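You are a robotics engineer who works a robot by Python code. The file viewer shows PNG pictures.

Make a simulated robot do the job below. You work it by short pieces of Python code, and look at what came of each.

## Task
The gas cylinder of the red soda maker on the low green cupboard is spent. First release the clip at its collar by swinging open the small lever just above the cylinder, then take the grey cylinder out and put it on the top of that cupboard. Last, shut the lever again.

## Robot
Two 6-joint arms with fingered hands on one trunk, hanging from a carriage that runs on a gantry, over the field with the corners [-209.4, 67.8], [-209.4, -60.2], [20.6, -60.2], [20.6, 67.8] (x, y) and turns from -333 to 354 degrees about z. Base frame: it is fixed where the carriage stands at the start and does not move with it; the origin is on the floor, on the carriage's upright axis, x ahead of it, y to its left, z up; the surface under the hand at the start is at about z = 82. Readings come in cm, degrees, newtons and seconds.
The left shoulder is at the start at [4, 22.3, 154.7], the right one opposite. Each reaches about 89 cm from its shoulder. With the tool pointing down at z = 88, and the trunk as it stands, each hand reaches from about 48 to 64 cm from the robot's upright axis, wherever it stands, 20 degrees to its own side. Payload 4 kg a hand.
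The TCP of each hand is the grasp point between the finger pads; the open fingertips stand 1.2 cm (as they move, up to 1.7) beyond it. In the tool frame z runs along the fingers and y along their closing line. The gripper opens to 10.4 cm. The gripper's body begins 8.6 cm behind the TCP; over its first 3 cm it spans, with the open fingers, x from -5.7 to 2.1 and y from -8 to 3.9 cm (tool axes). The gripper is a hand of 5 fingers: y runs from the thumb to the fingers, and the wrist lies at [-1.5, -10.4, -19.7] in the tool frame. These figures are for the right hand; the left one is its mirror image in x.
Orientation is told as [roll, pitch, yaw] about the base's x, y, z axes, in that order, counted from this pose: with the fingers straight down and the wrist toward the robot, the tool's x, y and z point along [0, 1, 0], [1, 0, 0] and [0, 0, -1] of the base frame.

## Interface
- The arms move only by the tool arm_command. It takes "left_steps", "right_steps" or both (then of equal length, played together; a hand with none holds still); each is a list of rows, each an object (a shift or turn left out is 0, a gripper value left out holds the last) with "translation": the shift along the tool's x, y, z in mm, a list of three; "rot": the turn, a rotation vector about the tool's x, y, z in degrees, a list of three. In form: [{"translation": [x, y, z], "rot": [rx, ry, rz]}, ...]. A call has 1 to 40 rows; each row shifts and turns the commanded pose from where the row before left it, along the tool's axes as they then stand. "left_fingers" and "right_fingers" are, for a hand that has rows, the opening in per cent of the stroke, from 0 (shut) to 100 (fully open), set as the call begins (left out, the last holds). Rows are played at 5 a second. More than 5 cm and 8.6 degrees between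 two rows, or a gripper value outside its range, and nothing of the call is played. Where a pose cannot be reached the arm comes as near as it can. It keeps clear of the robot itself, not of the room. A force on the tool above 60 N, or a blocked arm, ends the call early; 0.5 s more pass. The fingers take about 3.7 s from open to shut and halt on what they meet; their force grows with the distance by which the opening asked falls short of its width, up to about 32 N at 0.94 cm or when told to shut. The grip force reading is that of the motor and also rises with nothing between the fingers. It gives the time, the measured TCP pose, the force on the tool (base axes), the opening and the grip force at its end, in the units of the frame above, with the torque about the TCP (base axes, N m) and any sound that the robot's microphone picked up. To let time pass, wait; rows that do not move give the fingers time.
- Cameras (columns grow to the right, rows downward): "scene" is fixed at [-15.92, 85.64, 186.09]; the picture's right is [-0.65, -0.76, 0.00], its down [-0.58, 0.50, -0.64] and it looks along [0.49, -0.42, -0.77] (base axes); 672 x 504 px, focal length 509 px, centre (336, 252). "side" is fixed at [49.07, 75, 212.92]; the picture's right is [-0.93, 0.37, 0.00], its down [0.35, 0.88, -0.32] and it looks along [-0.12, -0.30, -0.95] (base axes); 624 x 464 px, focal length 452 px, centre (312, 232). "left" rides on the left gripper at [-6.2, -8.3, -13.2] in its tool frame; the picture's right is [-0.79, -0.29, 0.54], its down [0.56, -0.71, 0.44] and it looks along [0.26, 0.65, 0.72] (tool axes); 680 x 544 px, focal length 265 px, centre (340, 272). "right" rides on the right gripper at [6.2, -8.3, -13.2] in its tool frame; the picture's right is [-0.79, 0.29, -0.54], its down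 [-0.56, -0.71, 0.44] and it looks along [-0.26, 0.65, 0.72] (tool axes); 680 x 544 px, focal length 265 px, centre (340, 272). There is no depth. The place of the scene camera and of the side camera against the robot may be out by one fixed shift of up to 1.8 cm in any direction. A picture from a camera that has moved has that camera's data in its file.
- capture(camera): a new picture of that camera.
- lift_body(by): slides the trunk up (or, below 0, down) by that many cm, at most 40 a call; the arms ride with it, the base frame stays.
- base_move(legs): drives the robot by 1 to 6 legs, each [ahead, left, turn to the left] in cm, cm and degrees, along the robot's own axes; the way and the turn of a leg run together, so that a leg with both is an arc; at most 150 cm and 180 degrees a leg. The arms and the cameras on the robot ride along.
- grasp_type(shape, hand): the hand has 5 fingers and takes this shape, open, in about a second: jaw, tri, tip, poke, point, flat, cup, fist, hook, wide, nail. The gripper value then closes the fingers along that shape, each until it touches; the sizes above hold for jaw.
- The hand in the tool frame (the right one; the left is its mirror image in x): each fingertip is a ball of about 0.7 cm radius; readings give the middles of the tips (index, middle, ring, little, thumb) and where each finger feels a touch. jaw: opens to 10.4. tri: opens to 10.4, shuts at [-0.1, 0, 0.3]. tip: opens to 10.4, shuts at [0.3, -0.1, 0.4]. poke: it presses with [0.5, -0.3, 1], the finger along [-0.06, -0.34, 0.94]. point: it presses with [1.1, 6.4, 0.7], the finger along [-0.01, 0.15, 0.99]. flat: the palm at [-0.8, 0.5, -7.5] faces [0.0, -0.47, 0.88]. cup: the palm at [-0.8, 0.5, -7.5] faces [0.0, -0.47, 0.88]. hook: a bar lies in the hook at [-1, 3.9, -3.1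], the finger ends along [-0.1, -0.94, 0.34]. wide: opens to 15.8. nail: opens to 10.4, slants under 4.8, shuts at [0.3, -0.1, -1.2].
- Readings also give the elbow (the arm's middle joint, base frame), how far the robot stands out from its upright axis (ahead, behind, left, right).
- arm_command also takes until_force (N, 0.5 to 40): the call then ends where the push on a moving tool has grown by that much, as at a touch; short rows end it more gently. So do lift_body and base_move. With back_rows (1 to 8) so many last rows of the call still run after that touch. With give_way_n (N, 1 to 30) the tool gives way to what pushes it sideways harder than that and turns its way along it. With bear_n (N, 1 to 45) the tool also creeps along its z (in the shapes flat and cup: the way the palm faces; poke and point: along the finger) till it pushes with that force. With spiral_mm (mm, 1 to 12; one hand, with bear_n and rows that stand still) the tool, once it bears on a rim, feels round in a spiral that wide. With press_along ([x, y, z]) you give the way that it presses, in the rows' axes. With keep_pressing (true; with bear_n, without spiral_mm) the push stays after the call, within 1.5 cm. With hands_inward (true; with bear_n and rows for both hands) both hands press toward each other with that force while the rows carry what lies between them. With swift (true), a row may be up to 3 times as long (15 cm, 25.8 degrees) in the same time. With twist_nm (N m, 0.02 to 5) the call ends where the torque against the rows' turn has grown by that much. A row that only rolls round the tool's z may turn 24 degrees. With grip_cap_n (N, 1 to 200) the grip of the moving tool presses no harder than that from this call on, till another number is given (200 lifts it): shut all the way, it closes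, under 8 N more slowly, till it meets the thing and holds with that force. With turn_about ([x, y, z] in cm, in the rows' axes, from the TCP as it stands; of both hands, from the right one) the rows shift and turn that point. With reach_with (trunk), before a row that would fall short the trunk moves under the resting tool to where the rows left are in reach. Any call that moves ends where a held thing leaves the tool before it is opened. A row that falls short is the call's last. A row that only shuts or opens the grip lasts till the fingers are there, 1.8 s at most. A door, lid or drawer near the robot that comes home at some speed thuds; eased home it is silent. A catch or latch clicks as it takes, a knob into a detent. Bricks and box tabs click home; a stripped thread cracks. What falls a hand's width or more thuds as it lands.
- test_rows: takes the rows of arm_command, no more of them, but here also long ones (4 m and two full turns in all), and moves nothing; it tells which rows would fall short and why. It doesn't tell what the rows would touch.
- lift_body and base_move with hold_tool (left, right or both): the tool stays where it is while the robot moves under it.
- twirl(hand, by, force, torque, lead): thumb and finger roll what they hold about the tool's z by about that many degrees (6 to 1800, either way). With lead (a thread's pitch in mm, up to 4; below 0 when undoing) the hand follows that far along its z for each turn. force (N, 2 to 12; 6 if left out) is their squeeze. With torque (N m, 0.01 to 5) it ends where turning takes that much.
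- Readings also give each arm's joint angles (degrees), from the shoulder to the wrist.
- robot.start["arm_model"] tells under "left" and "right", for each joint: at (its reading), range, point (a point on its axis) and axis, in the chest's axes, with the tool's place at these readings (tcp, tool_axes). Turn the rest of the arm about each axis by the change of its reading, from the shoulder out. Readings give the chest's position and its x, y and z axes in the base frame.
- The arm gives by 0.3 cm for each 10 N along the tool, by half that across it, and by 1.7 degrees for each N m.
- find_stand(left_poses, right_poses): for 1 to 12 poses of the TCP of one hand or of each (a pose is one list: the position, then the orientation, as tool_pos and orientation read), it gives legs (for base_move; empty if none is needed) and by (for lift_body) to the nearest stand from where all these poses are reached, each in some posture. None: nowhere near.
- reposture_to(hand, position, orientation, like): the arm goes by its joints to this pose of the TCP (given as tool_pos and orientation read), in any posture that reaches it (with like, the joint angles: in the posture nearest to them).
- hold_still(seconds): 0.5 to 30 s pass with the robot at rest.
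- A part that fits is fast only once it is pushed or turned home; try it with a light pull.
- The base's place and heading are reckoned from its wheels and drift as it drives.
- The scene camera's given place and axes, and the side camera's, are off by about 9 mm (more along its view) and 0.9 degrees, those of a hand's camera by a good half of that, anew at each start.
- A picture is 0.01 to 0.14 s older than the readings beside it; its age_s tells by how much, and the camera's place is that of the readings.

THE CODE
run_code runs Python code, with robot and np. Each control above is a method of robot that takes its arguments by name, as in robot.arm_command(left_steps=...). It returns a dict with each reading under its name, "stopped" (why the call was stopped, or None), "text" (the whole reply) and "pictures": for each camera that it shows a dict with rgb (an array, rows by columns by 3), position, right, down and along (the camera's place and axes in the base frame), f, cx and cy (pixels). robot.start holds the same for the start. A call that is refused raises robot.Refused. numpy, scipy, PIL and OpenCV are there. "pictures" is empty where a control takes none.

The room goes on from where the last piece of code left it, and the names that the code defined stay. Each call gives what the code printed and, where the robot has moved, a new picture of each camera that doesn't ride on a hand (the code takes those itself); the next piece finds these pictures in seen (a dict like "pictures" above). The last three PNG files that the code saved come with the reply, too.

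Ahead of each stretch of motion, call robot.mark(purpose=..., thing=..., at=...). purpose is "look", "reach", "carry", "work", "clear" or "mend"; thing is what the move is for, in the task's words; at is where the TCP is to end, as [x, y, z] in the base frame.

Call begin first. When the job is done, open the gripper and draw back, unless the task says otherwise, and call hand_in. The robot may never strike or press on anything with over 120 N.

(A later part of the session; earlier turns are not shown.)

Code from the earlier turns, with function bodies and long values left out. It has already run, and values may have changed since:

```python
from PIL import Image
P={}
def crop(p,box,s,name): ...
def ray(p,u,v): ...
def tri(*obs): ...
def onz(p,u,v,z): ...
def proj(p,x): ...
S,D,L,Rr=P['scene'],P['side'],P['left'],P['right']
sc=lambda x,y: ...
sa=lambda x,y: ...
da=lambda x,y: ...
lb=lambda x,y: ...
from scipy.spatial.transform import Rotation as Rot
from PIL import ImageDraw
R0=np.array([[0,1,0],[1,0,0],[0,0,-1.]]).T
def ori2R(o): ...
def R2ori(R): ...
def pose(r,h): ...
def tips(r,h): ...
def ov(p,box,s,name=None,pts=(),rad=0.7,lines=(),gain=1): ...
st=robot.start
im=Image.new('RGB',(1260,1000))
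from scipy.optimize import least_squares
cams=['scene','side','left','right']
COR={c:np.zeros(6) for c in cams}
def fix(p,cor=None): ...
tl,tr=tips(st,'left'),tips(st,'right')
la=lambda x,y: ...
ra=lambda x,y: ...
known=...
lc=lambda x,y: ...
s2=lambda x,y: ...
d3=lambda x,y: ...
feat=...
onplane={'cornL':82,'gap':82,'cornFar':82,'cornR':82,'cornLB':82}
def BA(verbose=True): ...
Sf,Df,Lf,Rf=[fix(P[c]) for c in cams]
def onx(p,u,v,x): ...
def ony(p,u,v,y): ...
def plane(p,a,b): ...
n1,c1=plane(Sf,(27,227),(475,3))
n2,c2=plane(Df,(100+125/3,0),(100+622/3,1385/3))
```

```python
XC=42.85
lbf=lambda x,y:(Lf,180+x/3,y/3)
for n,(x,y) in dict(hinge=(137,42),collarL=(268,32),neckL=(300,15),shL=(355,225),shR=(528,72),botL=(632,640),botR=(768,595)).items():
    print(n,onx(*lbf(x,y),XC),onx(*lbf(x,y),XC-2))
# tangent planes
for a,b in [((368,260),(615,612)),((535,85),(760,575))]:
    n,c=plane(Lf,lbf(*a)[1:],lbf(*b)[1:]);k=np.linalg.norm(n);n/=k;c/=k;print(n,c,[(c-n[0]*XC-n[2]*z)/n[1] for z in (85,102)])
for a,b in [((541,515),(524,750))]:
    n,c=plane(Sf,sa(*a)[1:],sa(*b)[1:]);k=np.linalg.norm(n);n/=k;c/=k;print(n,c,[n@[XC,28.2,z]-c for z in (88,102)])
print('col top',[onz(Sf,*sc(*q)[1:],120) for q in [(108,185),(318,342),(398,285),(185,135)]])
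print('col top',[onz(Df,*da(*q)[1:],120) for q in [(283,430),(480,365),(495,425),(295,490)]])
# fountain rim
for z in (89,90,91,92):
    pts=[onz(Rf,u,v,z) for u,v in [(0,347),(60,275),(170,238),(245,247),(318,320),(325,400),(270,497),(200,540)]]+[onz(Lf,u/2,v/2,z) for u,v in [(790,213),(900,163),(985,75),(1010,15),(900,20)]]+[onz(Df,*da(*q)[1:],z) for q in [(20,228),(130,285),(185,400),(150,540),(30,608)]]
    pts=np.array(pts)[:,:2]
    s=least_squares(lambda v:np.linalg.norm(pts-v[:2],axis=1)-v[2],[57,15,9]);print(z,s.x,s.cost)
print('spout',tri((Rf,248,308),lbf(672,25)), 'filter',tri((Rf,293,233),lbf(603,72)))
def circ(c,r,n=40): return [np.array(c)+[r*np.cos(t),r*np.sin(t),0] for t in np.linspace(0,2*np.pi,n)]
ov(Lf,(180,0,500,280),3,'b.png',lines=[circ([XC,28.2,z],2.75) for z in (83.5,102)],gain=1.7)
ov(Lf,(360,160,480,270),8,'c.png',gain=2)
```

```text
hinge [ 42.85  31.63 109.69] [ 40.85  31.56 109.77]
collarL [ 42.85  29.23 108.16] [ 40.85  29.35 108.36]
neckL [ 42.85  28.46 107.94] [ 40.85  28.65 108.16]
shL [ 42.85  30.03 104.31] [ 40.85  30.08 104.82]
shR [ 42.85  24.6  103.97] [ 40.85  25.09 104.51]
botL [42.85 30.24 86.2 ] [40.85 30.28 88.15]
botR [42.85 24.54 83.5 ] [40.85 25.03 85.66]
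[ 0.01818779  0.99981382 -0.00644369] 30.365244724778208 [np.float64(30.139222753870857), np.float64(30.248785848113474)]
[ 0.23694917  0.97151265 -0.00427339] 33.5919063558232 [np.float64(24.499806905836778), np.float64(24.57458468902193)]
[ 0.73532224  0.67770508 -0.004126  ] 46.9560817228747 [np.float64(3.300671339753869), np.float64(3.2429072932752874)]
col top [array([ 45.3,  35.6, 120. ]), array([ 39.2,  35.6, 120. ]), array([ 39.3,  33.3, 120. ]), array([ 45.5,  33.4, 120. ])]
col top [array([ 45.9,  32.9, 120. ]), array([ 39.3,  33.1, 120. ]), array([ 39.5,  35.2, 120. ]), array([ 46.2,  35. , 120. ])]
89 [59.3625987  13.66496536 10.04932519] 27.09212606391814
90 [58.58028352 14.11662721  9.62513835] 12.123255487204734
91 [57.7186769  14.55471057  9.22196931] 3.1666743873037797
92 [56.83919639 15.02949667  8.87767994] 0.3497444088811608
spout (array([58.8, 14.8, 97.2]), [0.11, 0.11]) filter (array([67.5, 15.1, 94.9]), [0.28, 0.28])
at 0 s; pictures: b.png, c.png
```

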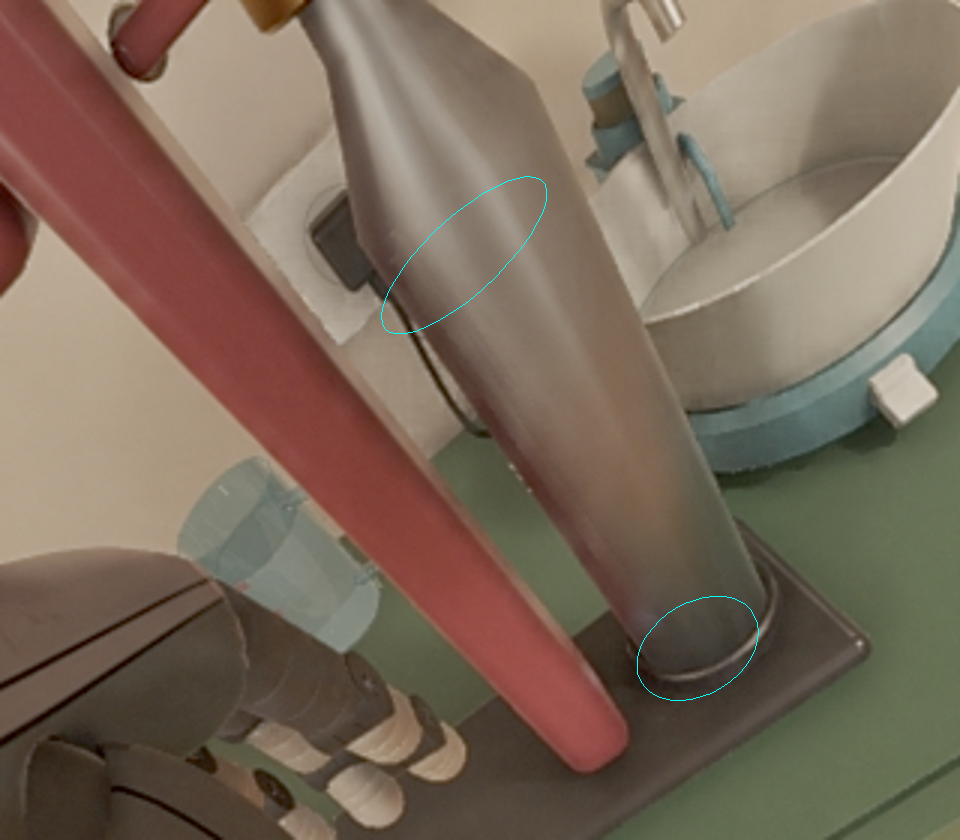

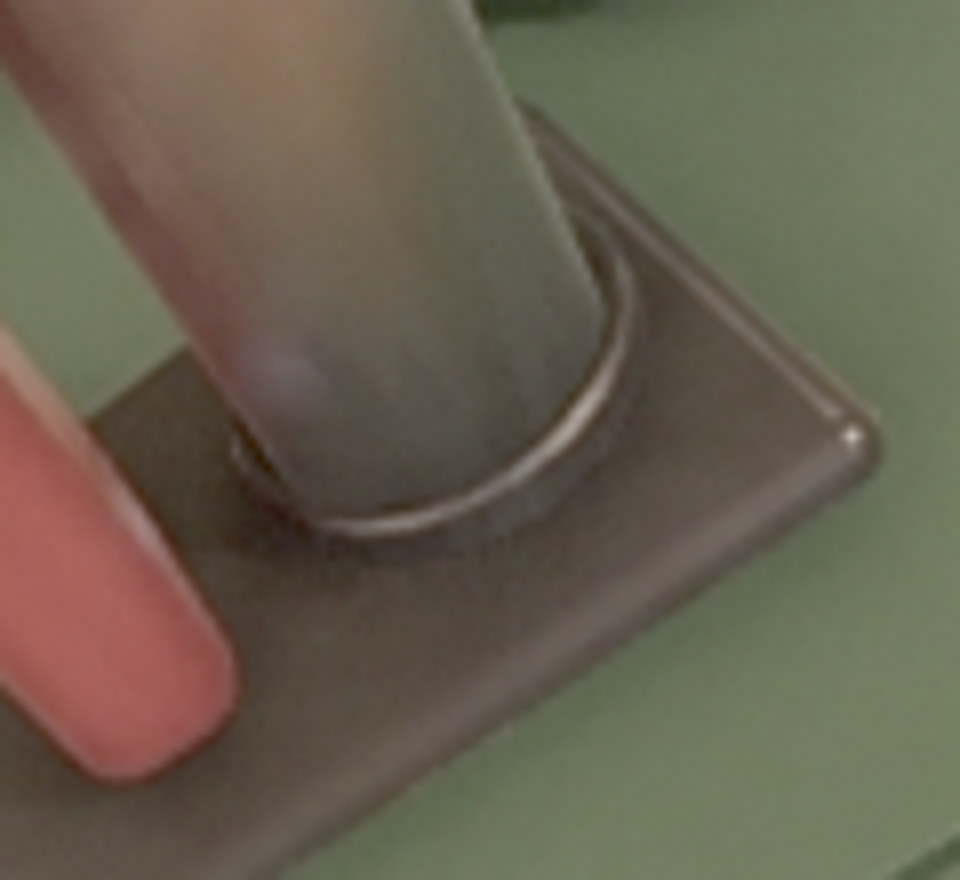

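```python
AM=st['arm_model']
def FK(q,h='right',full=False):
    m=AM[h];Rm=np.eye(3);t=np.zeros(3);pts=[]
    for i in range(7):
        p=np.array(m['point'][i]);a=np.array(m['axis'][i]);pts.append(Rm@p+t)
        Ri=Rot.from_rotvec(a*np.radians(q[i]-m['at'][i])).as_matrix()
        t=t+Rm@(p-Ri@p);Rm=Rm@Ri
    x=Rm@np.array(m['tcp'])+t;R=Rm@np.array(m['tool_axes']).T
    return (x,R,np.array(pts)) if full else (x,R)
idx=[0,1,3,4,5,6]
def IK(x,R,q0,ch=(0,0,154.8),hd=0,h='right'):
    C=Rot.from_euler('z',hd,degrees=True).as_matrix();x=C.T@(np.array(x)-ch);R=C.T@R
    rg=np.array(AM[h]['range'])[idx]
    def f(v):
        q=np.zeros(7);q[idx]=v;a,B=FK(q,h)
        return np.r_[a-x,Rot.from_matrix(B@R.T).as_rotvec()*20]
    s=least_squares(f,np.clip(np.array(q0,float)[idx],rg[:,0]+.01,rg[:,1]-.01),bounds=(rg[:,0],rg[:,1]))
    q=np.zeros(7);q[idx]=s.x;return q,np.linalg.norm(s.fun)
def HS(yaw=0,pitch=0,roll=0):
    # handshake: z along +Y turned by yaw toward +X, pitched down
    B=np.array([[0,0,1],[1,0,0],[0,1,0.]]).T
    return Rot.from_euler('z',-yaw,degrees=True).as_matrix()@Rot.from_euler('x',-pitch,degrees=True).as_matrix()@B@Rot.from_euler('z',roll,degrees=True).as_matrix()
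q0=np.array(st['right_joint angles'])
print(FK(q0))
np.set_printoptions(suppress=True,precision=2,linewidth=150)
for ch,hd in [((0,0,154.8),0),((0,20,154.8),0),((0,20,145),0),((0,10,154.8),20),((0,10,140),20),((0,0,140),30),((-5,20,135),0)]:
    print(ch,hd)
    for n,x,R in [('lever',[42.8,23.8,110],HS(0,25)),('up',[42.8,30.5,117.8],HS(0,25)),('cyl',[42.8,27.4,99],HS(0,0)),('cyl20',[42.8,27.4,99],HS(10,20)),('place',[39,16,97.3],HS(10,20))]:
        out=[]
        for s in (q0,[0,10,0,80,0,-20,0],[0,10,0,80,-90,-40,90],[0,10,0,80,90,40,-90]):
            q,e=IK(x,R,s,ch,hd)
            if e<.1 and not any(np.abs(q-o).max()<2 for o in out): out.append(q.round(0))
        print('  ',n,out)
```

```text
(array([ 60.10617794,   9.32470518, -56.61291658]), array([[-2.56795386e-04,  9.99999867e-01, -4.69668732e-04],
       [ 9.99999591e-01,  2.57217786e-04,  8.78187302e-04],
       [ 8.78317978e-04, -4.69453012e-04, -9.99999514e-01]]))
(0, 0, 154.8) 0
   lever []
   up []
   cyl []
   cyl20 []
   place []
(0, 20, 154.8) 0
   lever [array([-10., -21.,   0., 106.,  43., -60.,   2.]), array([  -9.,   -9.,    0.,   87., -114.,   48.,  165.])]
   up []
   cyl [array([  7.,  -8.,   0.,  50., 108., -55., -41.]), array([ 12., -12.,   0.,  20., -59.,  62., 110.])]
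   cyl20 [array([ -8., -18.,   0.,  81.,  67., -37., -20.]), array([ -6., -16.,   0.,  56., -78.,  34., 121.])]
   place [array([-14.,  -3.,   0.,  86.,  83., -39., -21.]), array([-12.,  -4.,   0.,  61., -71.,  41., 124.])]
(0, 20, 145) 0
   lever []
   up []
   cyl [array([ -6., -14.,   0.,  87.,  83., -53., -11.]), array([ -4., -14.,   0.,  61., -79.,  53., 139.])]
   cyl20 [array([ -14.,  -18.,    0.,   82., -107.,   37.,  153.])]
   place [array([-21.,  -8.,   0., 110.,  61., -46.,   2.]), array([-19.,  -2.,   0.,  86., -90.,  39., 151.])]
(0, 10, 154.8) 20
   lever [array([-16., -23.,   0., 110.,  35., -44.,  11.]), array([ -15.,   -8.,    0.,   92., -114.,   30.,  172.])]
   up []
   cyl [array([  2.,  -5.,   0.,  55., 128., -43., -53.]), array([  5., -13.,   0.,  33., -41.,  52., 103.])]
   cyl20 [array([-11., -18.,   0.,  84.,  72., -18., -19.]), array([ -9., -20.,   0.,  61., -50.,  21.,  99.])]
   place [array([-22.,  -4.,   0.,  92.,  94., -21., -26.]), array([-19., -10.,   0.,  69., -48.,  28., 106.])]
(0, 10, 140) 20
   lever []
   up []
   cyl [array([-14., -17.,   0., 103.,  75., -37.,  -2.]), array([-12., -17.,   0.,  79., -74.,  37., 140.])]
   cyl20 [array([ -18.,  -20.,    0.,   95., -118.,   22.,  171.])]
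   place [array([-31., -19.,   0., 123.,  44., -35.,  13.]), array([-30.,  -6.,   0., 102., -95.,  22., 160.])]
(0, 0, 140) 30
   lever []
   up []
   cyl [array([-10., -22.,   0.,  98.,  74., -26.,  -6.]), array([ -8., -23.,   0.,  75., -63.,  27., 125.])]
   cyl20 []
   place [array([-28., -18.,   0.,  99., -96.,  14., 152.])]
(-5, 20, 135) 0
   lever []
   up []
   cyl [array([ -3., -19.,   0., 101.,  65., -57.,   9.]), array([ -1., -14.,   0.,  77., -94.,  51., 162.])]
   cyl20 []
   place [array([-14., -13.,   0., 121.,  45., -58.,  20.])]
at 0 s; pictures: none, as the robot has not moved
```

```python
tests=[('pre',[42.8,13,112],HS(0,20)),('lever',[42.8,23.8,110],HS(0,20)),('up',[42.8,31.5,117.8],HS(0,20)),('cyl',[42.8,28.4,99],HS(0,10)),('place',[39,17,97.3],HS(0,10))]
for ch,hd in [((0,30,154.8),0),((0,22,154.8),20),((0,26,154.8),20),((-5,24,154.8),20),((-8,26,154.8),15),((-5,20,154.8),30),((-5,15,154.8),40),((-5,5,154.8),50),((0,0,154.8),60),((-8,20,150),30)]:
    print(ch,hd)
    for n,x,R in tests:
        q,e=IK(x,R,[-10,-5,0,90,60,-45,-5],ch,hd);print('  ',n,q.round(0),round(e,2))
```

```text
(0, 30, 154.8) 0
   pre [-12.  23.   0. 108.  87. -48.   9.] 0.0
   lever [-11.   1.   0. 107.  66. -55.   8.] 0.0
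   up [-11. -20.   0. 119.  44. -69.  13.] 0.0
   cyl [ -1.  -0.   0.  70.  95. -52. -26.] 0.0
   place [ -3.  13.   0.  66. 112. -58. -32.] 0.0
(0, 22, 154.8) 20
   pre [-33.  33.   0. 120.  85. -18.  17.] 0.0
   lever [-23.   4.   0. 116.  60. -35.  18.] 0.0
   up [-19. -18.   0. 125.  37. -52.  22.] 0.0
   cyl [-11.   4.   0.  80. 112. -35. -32.] 0.0
   place [-18.  18.   0.  76. 136. -42. -46.] 0.0
(0, 26, 154.8) 20
   pre [-35.  51.   0. 113. 144. -12. -28.] 0.0
   lever [-26.  13.   0. 117.  68. -30.  18.] 0.0
   up [-21.  -8.   0. 128.  42. -48.  28.] 0.0
   cyl [-13.  10.   0.  80. 118. -36. -34.] 0.0
   place [-19.  22.   0.  73. 142. -46. -48.] 0.0
(-5, 24, 154.8) 20
   pre [-26.  38.   0. 113.  96. -19.  13.] 0.0
   lever [-17.  11.   0. 111.  64. -33.  20.] 0.0
   up [-12.  -8.   0. 120.  40. -49.  30.] 0.0
   cyl [ -4.   8.   0.  73. 115. -36. -32.] 0.0
   place [-11.  21.   0.  69. 136. -45. -43.] 0.0
(-8, 26, 154.8) 15
   pre [-15.  33.   0. 105.  93. -31.  12.] 0.0
   lever [ -9.  10.   0. 104.  68. -39.  17.] 0.0
   up [ -5.  -7.   0. 114.  43. -52.  28.] 0.0
   cyl [  4.   7.   0.  64. 111. -42. -30.] 0.0
   place [ -2.  19.   0.  61. 128. -50. -38.] 0.0
(-5, 20, 154.8) 30
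   pre [-37.  44.   0. 118.  97.  -2.  15.] 0.01
   lever [-23.  12.   0. 114.  56. -23.  31.] 0.0
   up [-16.  -6.   0. 123.  32. -40.  40.] 0.0
   cyl [ -9.  12.   0.  75. 131. -29. -41.] 0.0
   place [-18.  22.   0.  70. 153. -40. -55.] 0.0
(-5, 15, 154.8) 40
   pre [-44.  47.   0. 121. 107.  13.   9.] 0.0
   lever [-27.  10.   0. 114.  38. -14.  47.] 0.0
   up [-19.  -6.   0. 123.  21. -33.  51.] 0.0
   cyl [-12.  14.   0.  74. 153. -25. -58.] 0.0
   place [-22.  23.   0.  72. 164. -36. -62.] 1.21
(-5, 5, 154.8) 50
   pre [-41.  42.   0. 123. 128.  20. -14.] 0.0
   lever [-23.   1.   0. 107.   6. -10.  72.] 0.0
   up [-13. -11.   0. 115.   2. -28.  65.] 0.0
   cyl [-12.   7.   0.  87. 107.  -3. -17.] 2.3
   place [-28.  10.   0.  99.  84.   1.   9.] 4.17
(0, 0, 154.8) 60
   pre [-48.  32.   0. 129. 121.  28. -15.] 0.0
   lever [-28.   6.   0. 100. -86. -10. 172.] 0.86
   up [-18. -16.   0. 114. -21. -22.  84.] 0.0
   cyl [-13.  -5.   0.  74.  18.  23.  63.] 0.0
   place [-27.  -3.   0.  77.  12.  33.  72.] 0.0
(-8, 20, 150) 30
   pre [-36.  43.   0. 120.  48.  -4.  63.] 0.0
   lever [-20.  15.   0. 118.  46. -27.  45.] 0.0
   up [-10.  -3.   0. 126.  28. -47.  48.] 0.0
   cyl [-10.  13.   0.  88. 111. -23. -19.] 0.0
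   place [-20.  27.   0.  82. 151. -31. -46.] 0.0
at 0 s; pictures: none, as the robot has not moved
```

```python
CH=np.array([-5,26,154.8]);HD=10
qpre,e=IK([42,12,112],HS(0,20),[-10,-5,0,90,60,-45,-5],CH,HD);print(qpre,e)
hand=np.array([[1.1,5.8,.3],[-5.5,5.5,-1.8],[0,-6,.2],[6.2,-8.3,-13.2],[-1.5,4,-8]])
for t in np.linspace(0,1,13):
    q=q0+(qpre-q0)*t;x,R,pts=FK(q,full=True);x=x+[0,0,154.8]
    print(round(t,2),x.round(0),'idx,lit,th,cam',[(x+R@h).round(0).tolist() for h in hand[:4]],'wr',(pts[5]+[0,0,154.8]).round(0))
xp,Rp=FK(qpre);xp=xp+[0,0,154.8];print(xp,R2ori(Rp))
```

```text
[-15.4   29.6    0.   108.28  89.74 -35.94  11.88] 2.0705561782291158e-13
0.0 [60.  9. 98.] idx,lit,th,cam [[66.0, 10.0, 98.0], [66.0, 4.0, 100.0], [54.0, 9.0, 98.0], [52.0, 16.0, 111.0]] wr [ 50.   8. 118.]
0.08 [64.  5. 97.] idx,lit,th,cam [[70.0, 5.0, 98.0], [68.0, -2.0, 99.0], [58.0, 6.0, 96.0], [55.0, 11.0, 110.0]] wr [ 51.   3. 115.]
0.17 [67.  0. 97.] idx,lit,th,cam [[73.0, -1.0, 98.0], [70.0, -7.0, 98.0], [61.0, 2.0, 95.0], [57.0, 6.0, 109.0]] wr [ 51.  -2. 112.]
0.25 [68. -5. 97.] idx,lit,th,cam [[74.0, -7.0, 98.0], [71.0, -13.0, 97.0], [63.0, -3.0, 95.0], [58.0, -0.0, 108.0]] wr [ 51.  -7. 110.]
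0.33 [ 69. -11.  97.] idx,lit,th,cam [[74.0, -13.0, 100.0], [71.0, -18.0, 97.0], [64.0, -7.0, 95.0], [57.0, -6.0, 108.0]] wr [ 50. -13. 108.]
0.42 [ 68. -15.  99.] idx,lit,th,cam [[73.0, -18.0, 101.0], [70.0, -23.0, 98.0], [64.0, -12.0, 96.0], [55.0, -11.0, 109.0]] wr [ 48. -18. 107.]
0.5 [ 67. -19. 100.] idx,lit,th,cam [[71.0, -22.0, 103.0], [68.0, -27.0, 99.0], [63.0, -16.0, 98.0], [53.0, -16.0, 110.0]] wr [ 46. -23. 107.]
0.58 [ 64. -22. 102.] idx,lit,th,cam [[69.0, -25.0, 105.0], [67.0, -30.0, 101.0], [60.0, -18.0, 100.0], [50.0, -21.0, 111.0]] wr [ 43. -28. 107.]
0.67 [ 61. -24. 105.] idx,lit,th,cam [[66.0, -26.0, 107.0], [64.0, -31.0, 103.0], [57.0, -20.0, 103.0], [46.0, -24.0, 113.0]] wr [ 40. -32. 108.]
0.75 [ 58. -25. 107.] idx,lit,th,cam [[62.0, -27.0, 109.0], [61.0, -31.0, 104.0], [53.0, -21.0, 105.0], [43.0, -27.0, 115.0]] wr [ 38. -35. 110.]
0.83 [ 53. -24. 109.] idx,lit,th,cam [[59.0, -26.0, 111.0], [58.0, -30.0, 106.0], [48.0, -22.0, 107.0], [40.0, -29.0, 117.0]] wr [ 35. -37. 112.]
0.92 [ 49. -23. 110.] idx,lit,th,cam [[54.0, -24.0, 112.0], [54.0, -29.0, 107.0], [43.0, -21.0, 110.0], [37.0, -30.0, 120.0]] wr [ 33. -38. 115.]
1.0 [ 44. -22. 112.] idx,lit,th,cam [[50.0, -22.0, 113.0], [49.0, -26.0, 107.0], [38.0, -21.0, 112.0], [34.0, -31.0, 122.0]] wr [ 30. -39. 117.]
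[ 43.85 -21.95 112.  ] [ 70.  -0. -10.]
at 0 s; pictures: none, as the robot has not moved
```

```python
from scipy.spatial.transform import Slerp
def path(p0,Ra,way,step=3.0,astep=7.0):
    out=[]
    for p1,Rb in way:
        p1=np.array(p1,float);rv=Rot.from_matrix(Ra.T@Rb).as_rotvec()
        n=max(1,int(np.ceil(max(np.linalg.norm(p1-p0)/step,np.degrees(np.linalg.norm(rv))/astep))))
        for k in range(1,n+1): out.append((p0+(p1-p0)*k/n,Ra@Rot.from_rotvec(rv*k/n).as_matrix()))
        p0,Ra=p1,Rb
    return out
def torows(p0,Ra,poses):
    rows=[]
    for p1,Rb in poses:
        rows.append({'translation':(Ra.T@(np.array(p1)-p0)*10).round(3).tolist(),'rot':Rot.from_matrix(Ra.T@Rb).as_rotvec(degrees=True).round(3).tolist()})
        p0,Ra=np.array(p1),Rb
    return rows
p0,Ra=pose(st,'right')
for tgt,o in [([46,-8,104],[0,0,0]),([46,-8,104],[20,0,0]),([45,-12,106],[30,0,10]),([45,-12,106],[30,0,-10]),([44,-22,112],[70,0,-10])]:
    ps=path(p0,Ra,[(tgt,ori2R(o))]);q=q0.copy();print(tgt,o)
    for k,(x,R) in enumerate(ps):
        q,e=IK(x,R,q)
        if k%2==0 or k==len(ps)-1:print('   ',q.round(0),round(e,2))
    t=robot.test_rows(right_steps=torows(p0,Ra,ps));print(t['text'][:400])
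```

```text
[46, -8, 104] [0, 0, 0]
    [  55.  -23.    0.    2.  133.   33. -130.] 1.98
    [  55.  -22.    0.    2.  135.   41. -133.] 6.26
    [  56.  -21.    0.    2.  138.   49. -138.] 10.29
    [  57.  -19.    0.    2.  142.   56. -143.] 14.09
    [  57.  -17.    0.    2.  145.   60. -147.] 15.9
right hand would fall short: row 1, 2, 3, 4, 5, 6, 7, 8 (row 1: joint 2, 3 at its end (1 is at the shoulder); short by 2.7 cm and 0.0 degrees; no clear posture reaches the last pose from here; it does with the tool turned by [21.0, -21.0, 0.0] degrees about the base axes; with reach_with the robot looks for a place from which the rows are in reach)
right fingertips at the last pose, as now bent (b
[46, -8, 104] [20, 0, 0]
    [  54.  -22.    0.    2.  136.   31. -132.] 2.29
    [  55.  -18.    0.    2.  151.   34. -144.] 7.17
    [  55.  -14.    0.    2.  164.   40. -156.] 11.67
    [  56.  -12.    0.    2.  164.   48. -156.] 16.07
    [  56.  -11.    0.    2.  164.   52. -157.] 18.23
right hand would fall short: row 1, 2, 3, 4, 5, 6, 7, 8 (row 1: joint 2, 3 at its end (1 is at the shoulder); short by 2.7 cm and 2.0 degrees; the last pose is in reach with the trunk moved by -10.0 cm; with reach_with the robot looks for a place from which the rows are in reach)
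right fingertips at the last pose, as now bent (base frame): [[51.8, -6.9, 104.1], [51.9, -8.8, 103.3], [51.9, -10.9, 1
[45, -12, 106] [30, 0, 10]
    [  55.  -21.    0.    2.  139.   30. -135.] 2.22
    [  54.  -16.    0.    2.  164.   31. -158.] 6.79
    [  55.  -14.    0.    2.  164.   38. -159.] 11.23
    [  56.  -13.    0.    2.  164.   46. -160.] 15.73
    [  58.  -11.    0.    2.  164.   54. -163.] 20.1
    [  58.  -10.    0.    2.  164.   58. -165.] 22.22
right hand would fall short: row 1, 2, 3, 4, 5, 6, 7, 8, 9, 10 (row 1: joint 2, 3 at its end (1 is at the shoulder); short by 2.6 cm and 3.0 degrees; another posture of the arm reaches the last pose; with reach_with the robot looks for a place from which the rows are in reach)
right fingertips at the last pose, as now bent (base frame): [[50.5, -9.9, 106.3], [50.9, -11.6, 105.2], [51.3, -13.6, 104
[45, -12, 106] [30, 0, -10]
    [  55.  -22.    0.    2.  135.   31. -130.] 2.19
    [  55.  -18.    0.    2.  148.   33. -139.] 6.94
    [  55.  -14.    0.    2.  164.   37. -151.] 11.36
    [  56.  -12.    0.    2.  164.   45. -149.] 15.69
    [  57.   -9.    0.    2.  164.   52. -147.] 19.93
    [  58.   -8.    0.    2.  164.   56. -147.] 22.0
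right hand would fall short: row 1, 2, 3, 4, 5, 6, 7, 8, 9, 10 (row 1: joint 2, 3 at its end (1 is at the shoulder); short by 2.6 cm and 3.0 degrees; another posture of the arm reaches the last pose; with reach_with the robot looks for a place from which the rows are in reach)
right fingertips at the last pose, as now bent (base frame): [[50.9, -11.9, 106.3], [50.6, -13.7, 105.2], [50.3, -15.7, 10
[44, -22, 112] [70, 0, -10]
    [  55.  -21.    0.    2.  140.   29. -134.] 2.57
    [  54.  -15.    0.    2.  164.   28. -151.] 7.82
    [  55.  -13.    0.    2.  164.   31. -146.] 13.33
    [  56.  -10.    0.    2.  164.   35. -142.] 18.94
    [  57.   -8.    0.    2.  164.   42. -139.] 24.48
    [  60.   -5.    0.    2.  164.   50. -137.] 29.85
    [  62.   -1.    0.    2.  164.   59. -136.] 34.97
right hand would fall short: row 1, 2, 3, 4, 5, 6, 7, 8, 9, 10, 11, 12, 13 (row 1: joint 2, 3 at its end (1 is at the shoulder); short by 2.8 cm and 5.0 degrees; another posture of the arm reaches the last pose; with reach_with the robot looks for a place from which the rows are in reach)
right fingertips at the last pose, as now bent (base frame): [[49.8, -22.4, 112.9], [49.8, -23.0, 110.9], [49.
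at 0 s; pictures: scene, side
```

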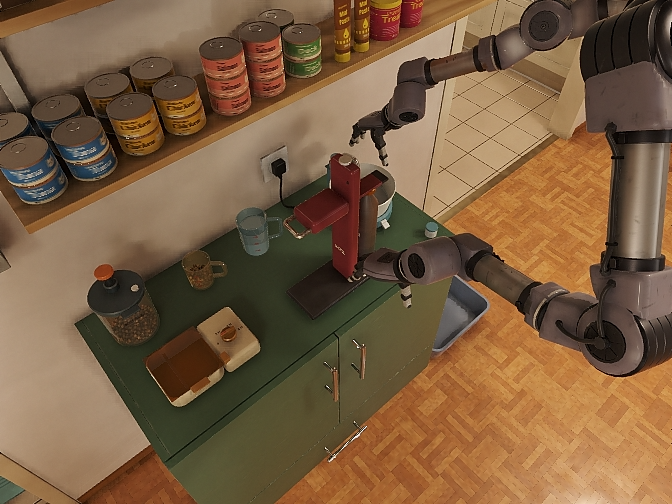

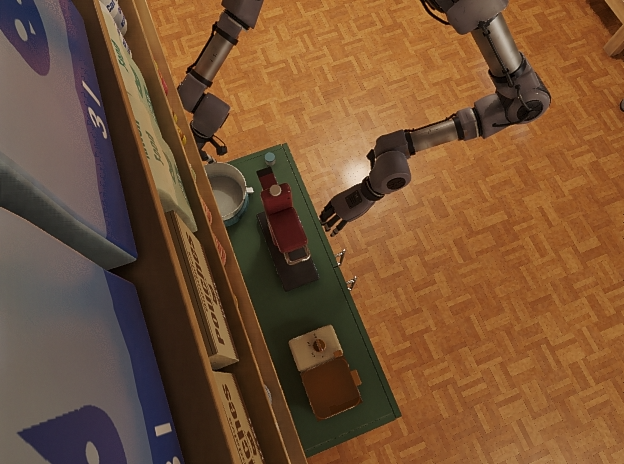

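```python
def show(r,h='right'):
    print({k.replace(h+'_',''):v for k,v in r.items() if (k.startswith(h) or not k.startswith(('left','right'))) and k not in('text','pictures','arm_model','chest axes','stands out')})
CH=np.array([-7,26,154.8]);HD=10
qpre,e=IK([42,12,112],HS(0,20),[-10,-5,0,90,60,-45,-5],CH,HD);print(qpre,e)
robot.mark(purpose='reach',thing='small lever of the soda maker',at=[42,12,112])
r=robot.base_move(legs=[[-13,0,0]]);show(r)
xp,Rp=FK(qpre);xp=xp+np.array(r['chest position'])
if r['stopped'] is None:
    r=robot.reposture_to(hand='right',position=xp.round(2).tolist(),orientation=R2ori(Rp).round(2).tolist(),like=qpre.round(1).tolist());show(r)
```

```text
[-11.74  28.55   0.   105.21  89.11 -37.95  12.05] 3.6453775937155807e-14
{'stopped': None, 'clock': 1.5, 'tool_pos': [47.19, 9.34, 97.99], 'orientation': [0.0, 0.0, 0.1], 'force': [0.2, 0.6, 0.3], 'wrist_torque': [0.01, 0.0, 0.02], 'finger_gap': 10.4, 'gripper_force': 0.1, 'shape': 'jaw', 'fingertips': [[1.14, 5.85, 0.25], [-1.0, 5.93, 0.46], [-3.04, 5.97, -0.03], [-5.59, 5.58, -1.77], [-0.03, -5.86, 0.23]], 'joint angles': [53.2, -23.5, 0.0, 4.5, 132.3, 31.1, -129.8], 'elbow': [17.72, -8.73, 138.2], 'trunk travel left (down, up)': [-80.0, 0.0], 'robot x, y, heading': [-13.1, 0.03, 0.2], 'chest position': [-13.01, -0.06, 154.7]}
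{'stopped': None, 'clock': 5.1, 'tool_pos': [32.75, -22.41, 111.91], 'orientation': [69.9, -0.2, -10.3], 'force': [0.6, -0.4, 0.6], 'wrist_torque': [-0.01, -0.01, -0.04], 'finger_gap': 10.41, 'gripper_force': 0.1, 'shape': 'jaw', 'fingertips': [[1.14, 5.85, 0.25], [-1.0, 5.93, 0.46], [-3.04, 5.97, -0.03], [-5.59, 5.58, -1.77], [-0.03, -5.86, 0.23]], 'joint angles': [-12.1, 28.8, 0.0, 105.3, 89.3, -37.3, 11.8], 'elbow': [-12.52, -38.74, 124.48], 'trunk travel left (down, up)': [-80.0, 0.0], 'robot x, y, heading': [-13.04, -0.15, 0.1], 'chest position': [-13.06, -0.06, 154.74]}
at 5 s; pictures: scene, side
```

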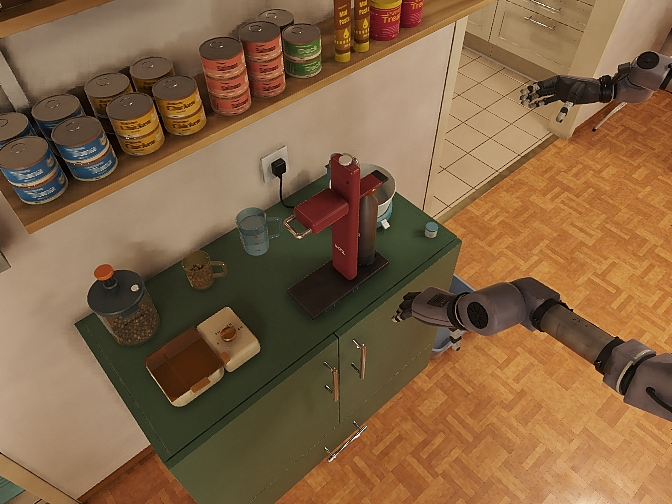

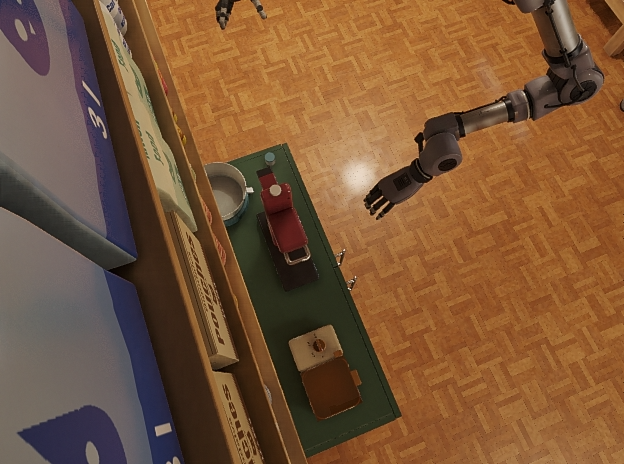

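```python
def cap(c):
    p=robot.capture(camera=c)['pictures'][c];p['cam']=c;return p
R1=cap('right');S1=cap('scene');D1=cap('side');L1=cap('left');r1=r
r=robot.grasp_type(shape='tip',hand='right')
r=robot.base_move(legs=[[8.2,25.4,10]]);show(r)
R2=cap('right');S2=cap('scene');D2=cap('side');L2=cap('left');r2=r
ov(fix(R2),(0,0,680,544),2,'a.png',tips(r,'right'),gain=1.3)
ov(fix(L1),(150,0,500,280),3,'b.png',gain=1.4)
ov(fix(R1),(0,0,680,544),1.5,'c.png',gain=1.3)
```

```text
{'stopped': None, 'clock': 8.1, 'tool_pos': [41.79, 12.17, 111.89], 'orientation': [69.9, -0.2, -0.4], 'force': [-0.3, -0.6, 0.6], 'wrist_torque': [-0.02, 0.01, 0.0], 'finger_gap': 9.89, 'gripper_force': 0.1, 'shape': 'tip', 'fingertips': [[1.11, 5.76, 0.33], [-0.94, -0.47, -4.66], [-2.66, -0.71, -5.5], [-4.19, -0.98, -6.23], [-0.05, -5.96, 0.19]], 'joint angles': [-12.0, 28.8, 0.0, 105.3, 89.4, -37.4, 11.7], 'elbow': [0.38, -11.95, 124.57], 'trunk travel left (down, up)': [-80.0, 0.0], 'robot x, y, heading': [-6.81, 26.14, 9.8], 'chest position': [-7.09, 26.32, 154.86]}
at 8 s; pictures: scene, side, a.png, b.png, c.png
```

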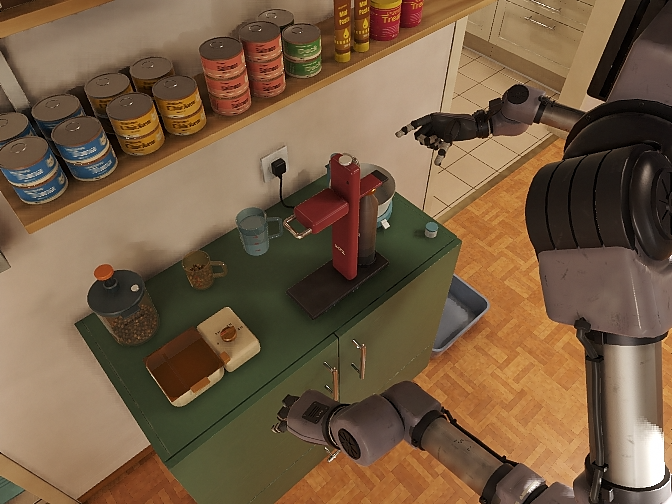

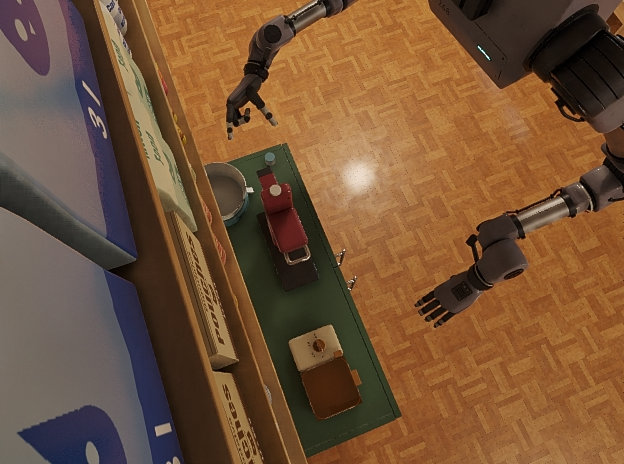

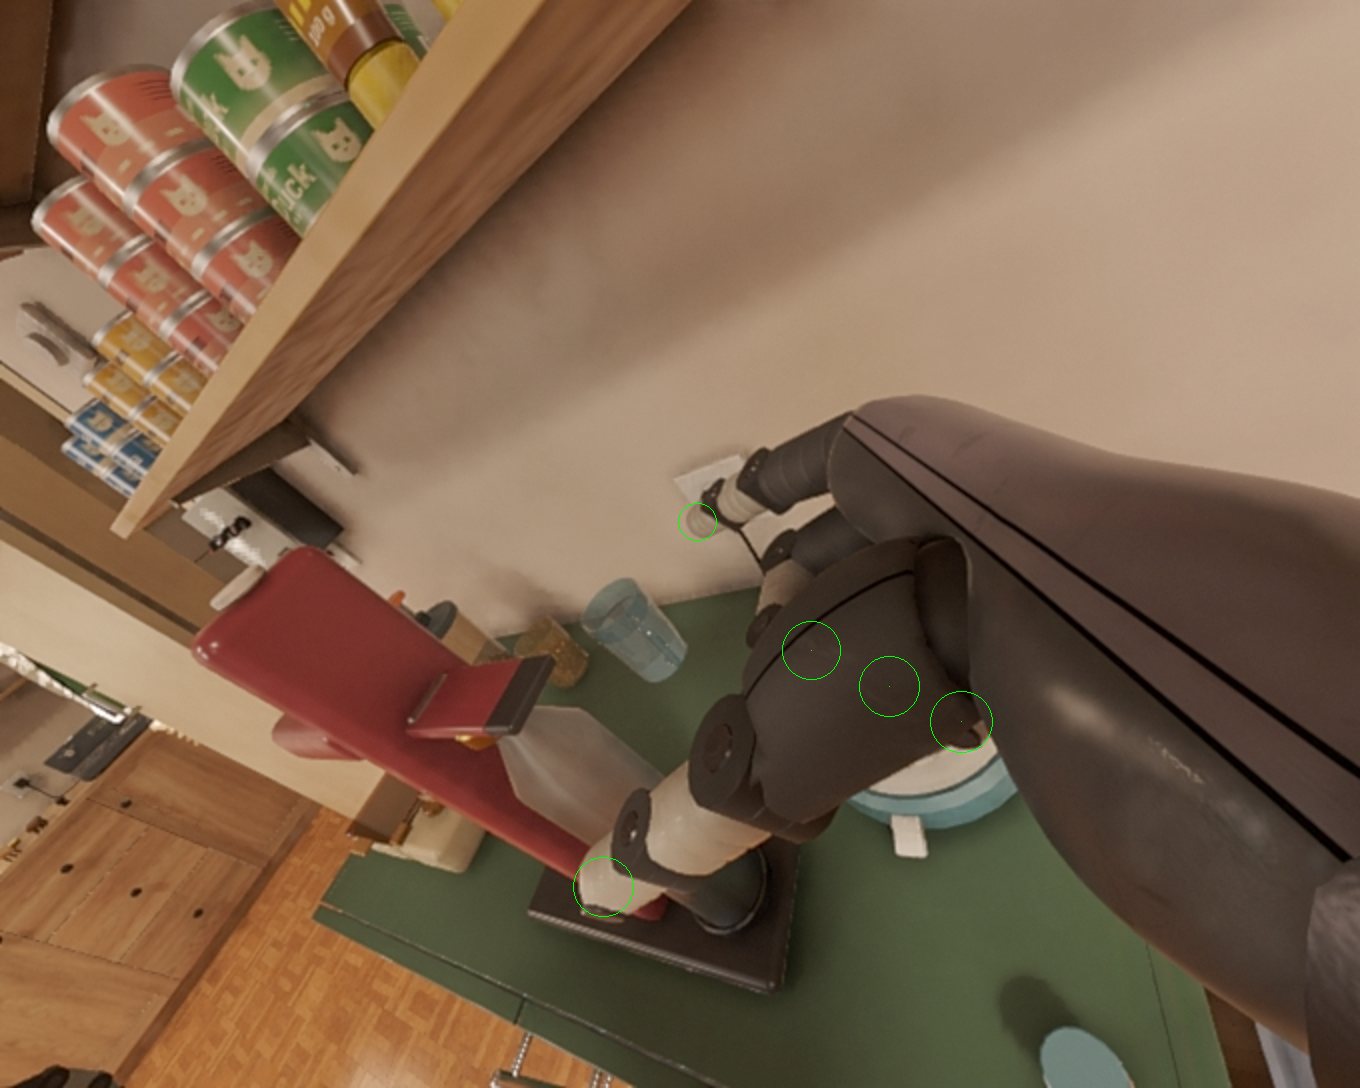

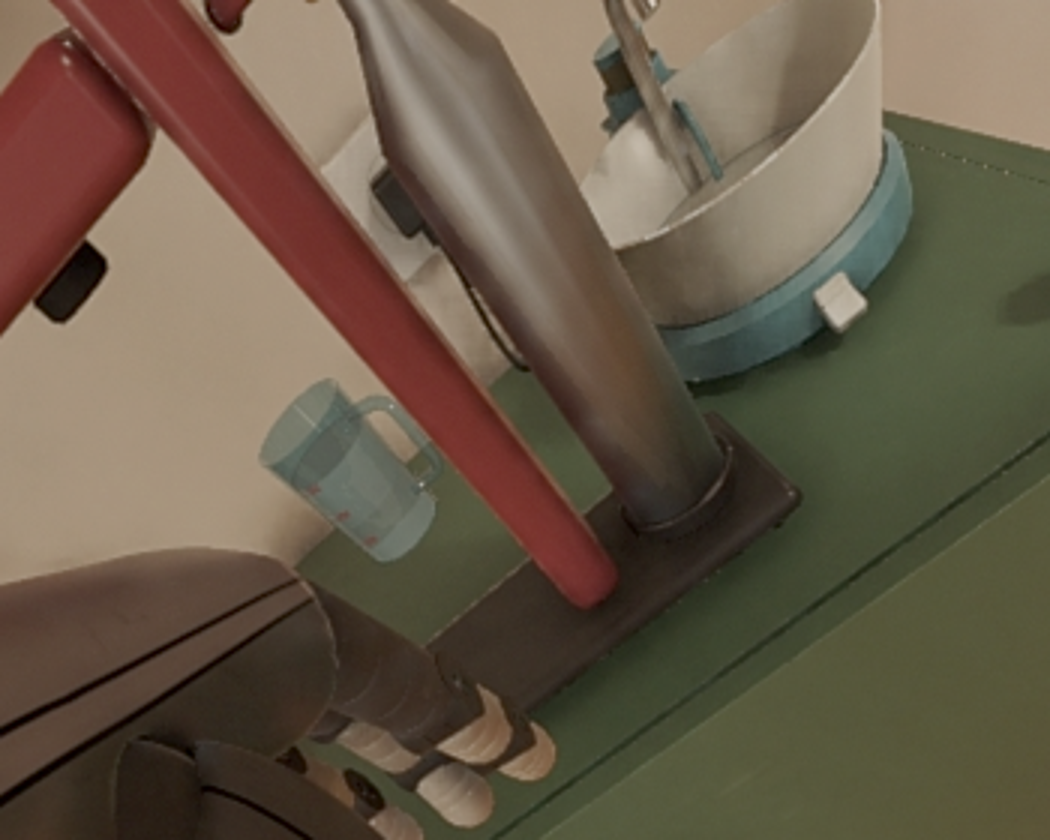

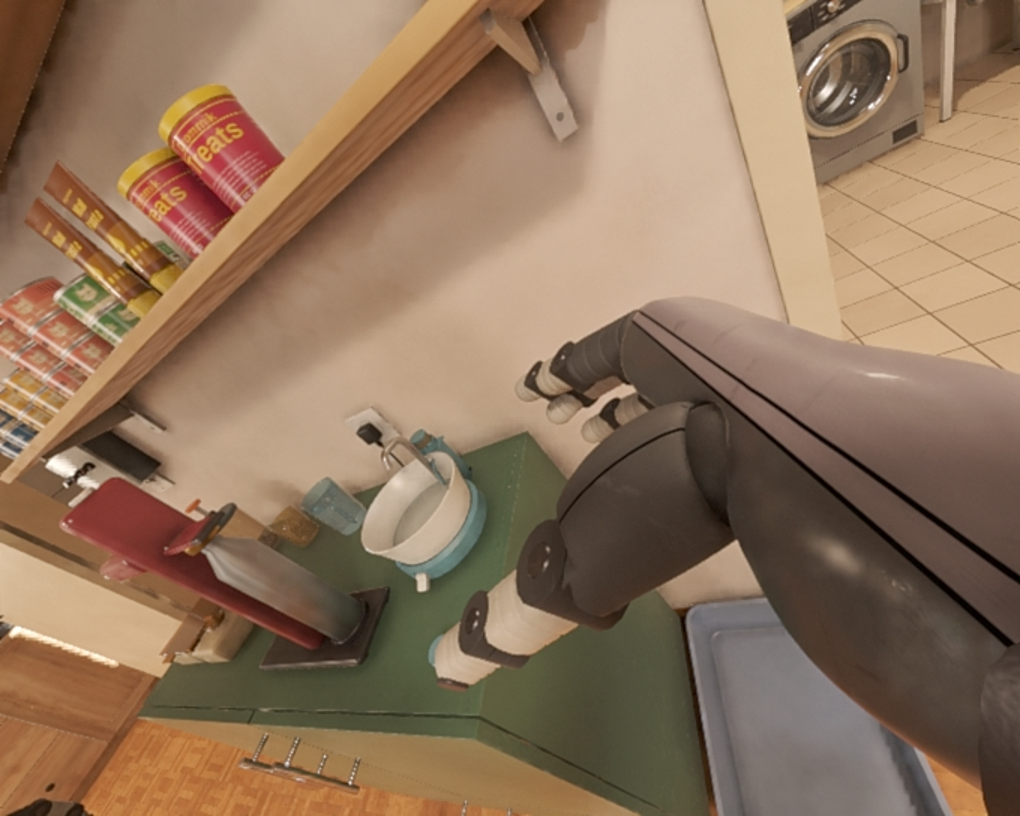

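```python
def leverbox(a=0,H=(42.8,31.7,109.8),Ln=8.9,w=2,t=.4):
    H=np.array(H);u=np.array([0,-np.cos(np.radians(a)),np.sin(np.radians(a))]);n=np.array([0,np.sin(np.radians(a)),np.cos(np.radians(a))]);ex=np.array([1,0,0])
    return [[H+s*t*n+l*u+k*w*ex for l,k in[(0,1),(Ln,1),(Ln,-1),(0,-1),(0,1)]] for s in(1,-1)]
ov(fix(R2),(190,305,310,405),9,'a.png',gain=1.7)
ov(fix(R1),(95,315,195,405),10,'b.png',gain=1.7)
im=Image.new('RGB',(1280,800))
im.paste(ov(fix(S2),(380,100,460,200),8,None,tips(r,'right')[[0,4]],gain=1.4),(0,0))
im.paste(ov(fix(D2),(215,95,295,195),8,None,tips(r,'right')[[0,4]],gain=1.4),(640,0))
im.save('c.png')
for l in leverbox(): print([((proj(fix(R2),x)-[190,305])*9).round(0) for x in l[:4]],[((proj(fix(R1),x)-[95,315])*10).round(0) for x in l[:4]])
```

```text
[array([293., 260.]), array([735., 189.]), array([541., 542.]), array([ 94., 554.])] [array([295., 368.]), array([520., 268.]), array([352., 473.]), array([128., 563.])]
[array([341., 295.]), array([786., 232.]), array([601., 585.]), array([149., 589.])] [array([335., 390.]), array([561., 293.]), array([397., 498.]), array([171., 585.])]
at 8 s; pictures: a.png, b.png, c.png
```

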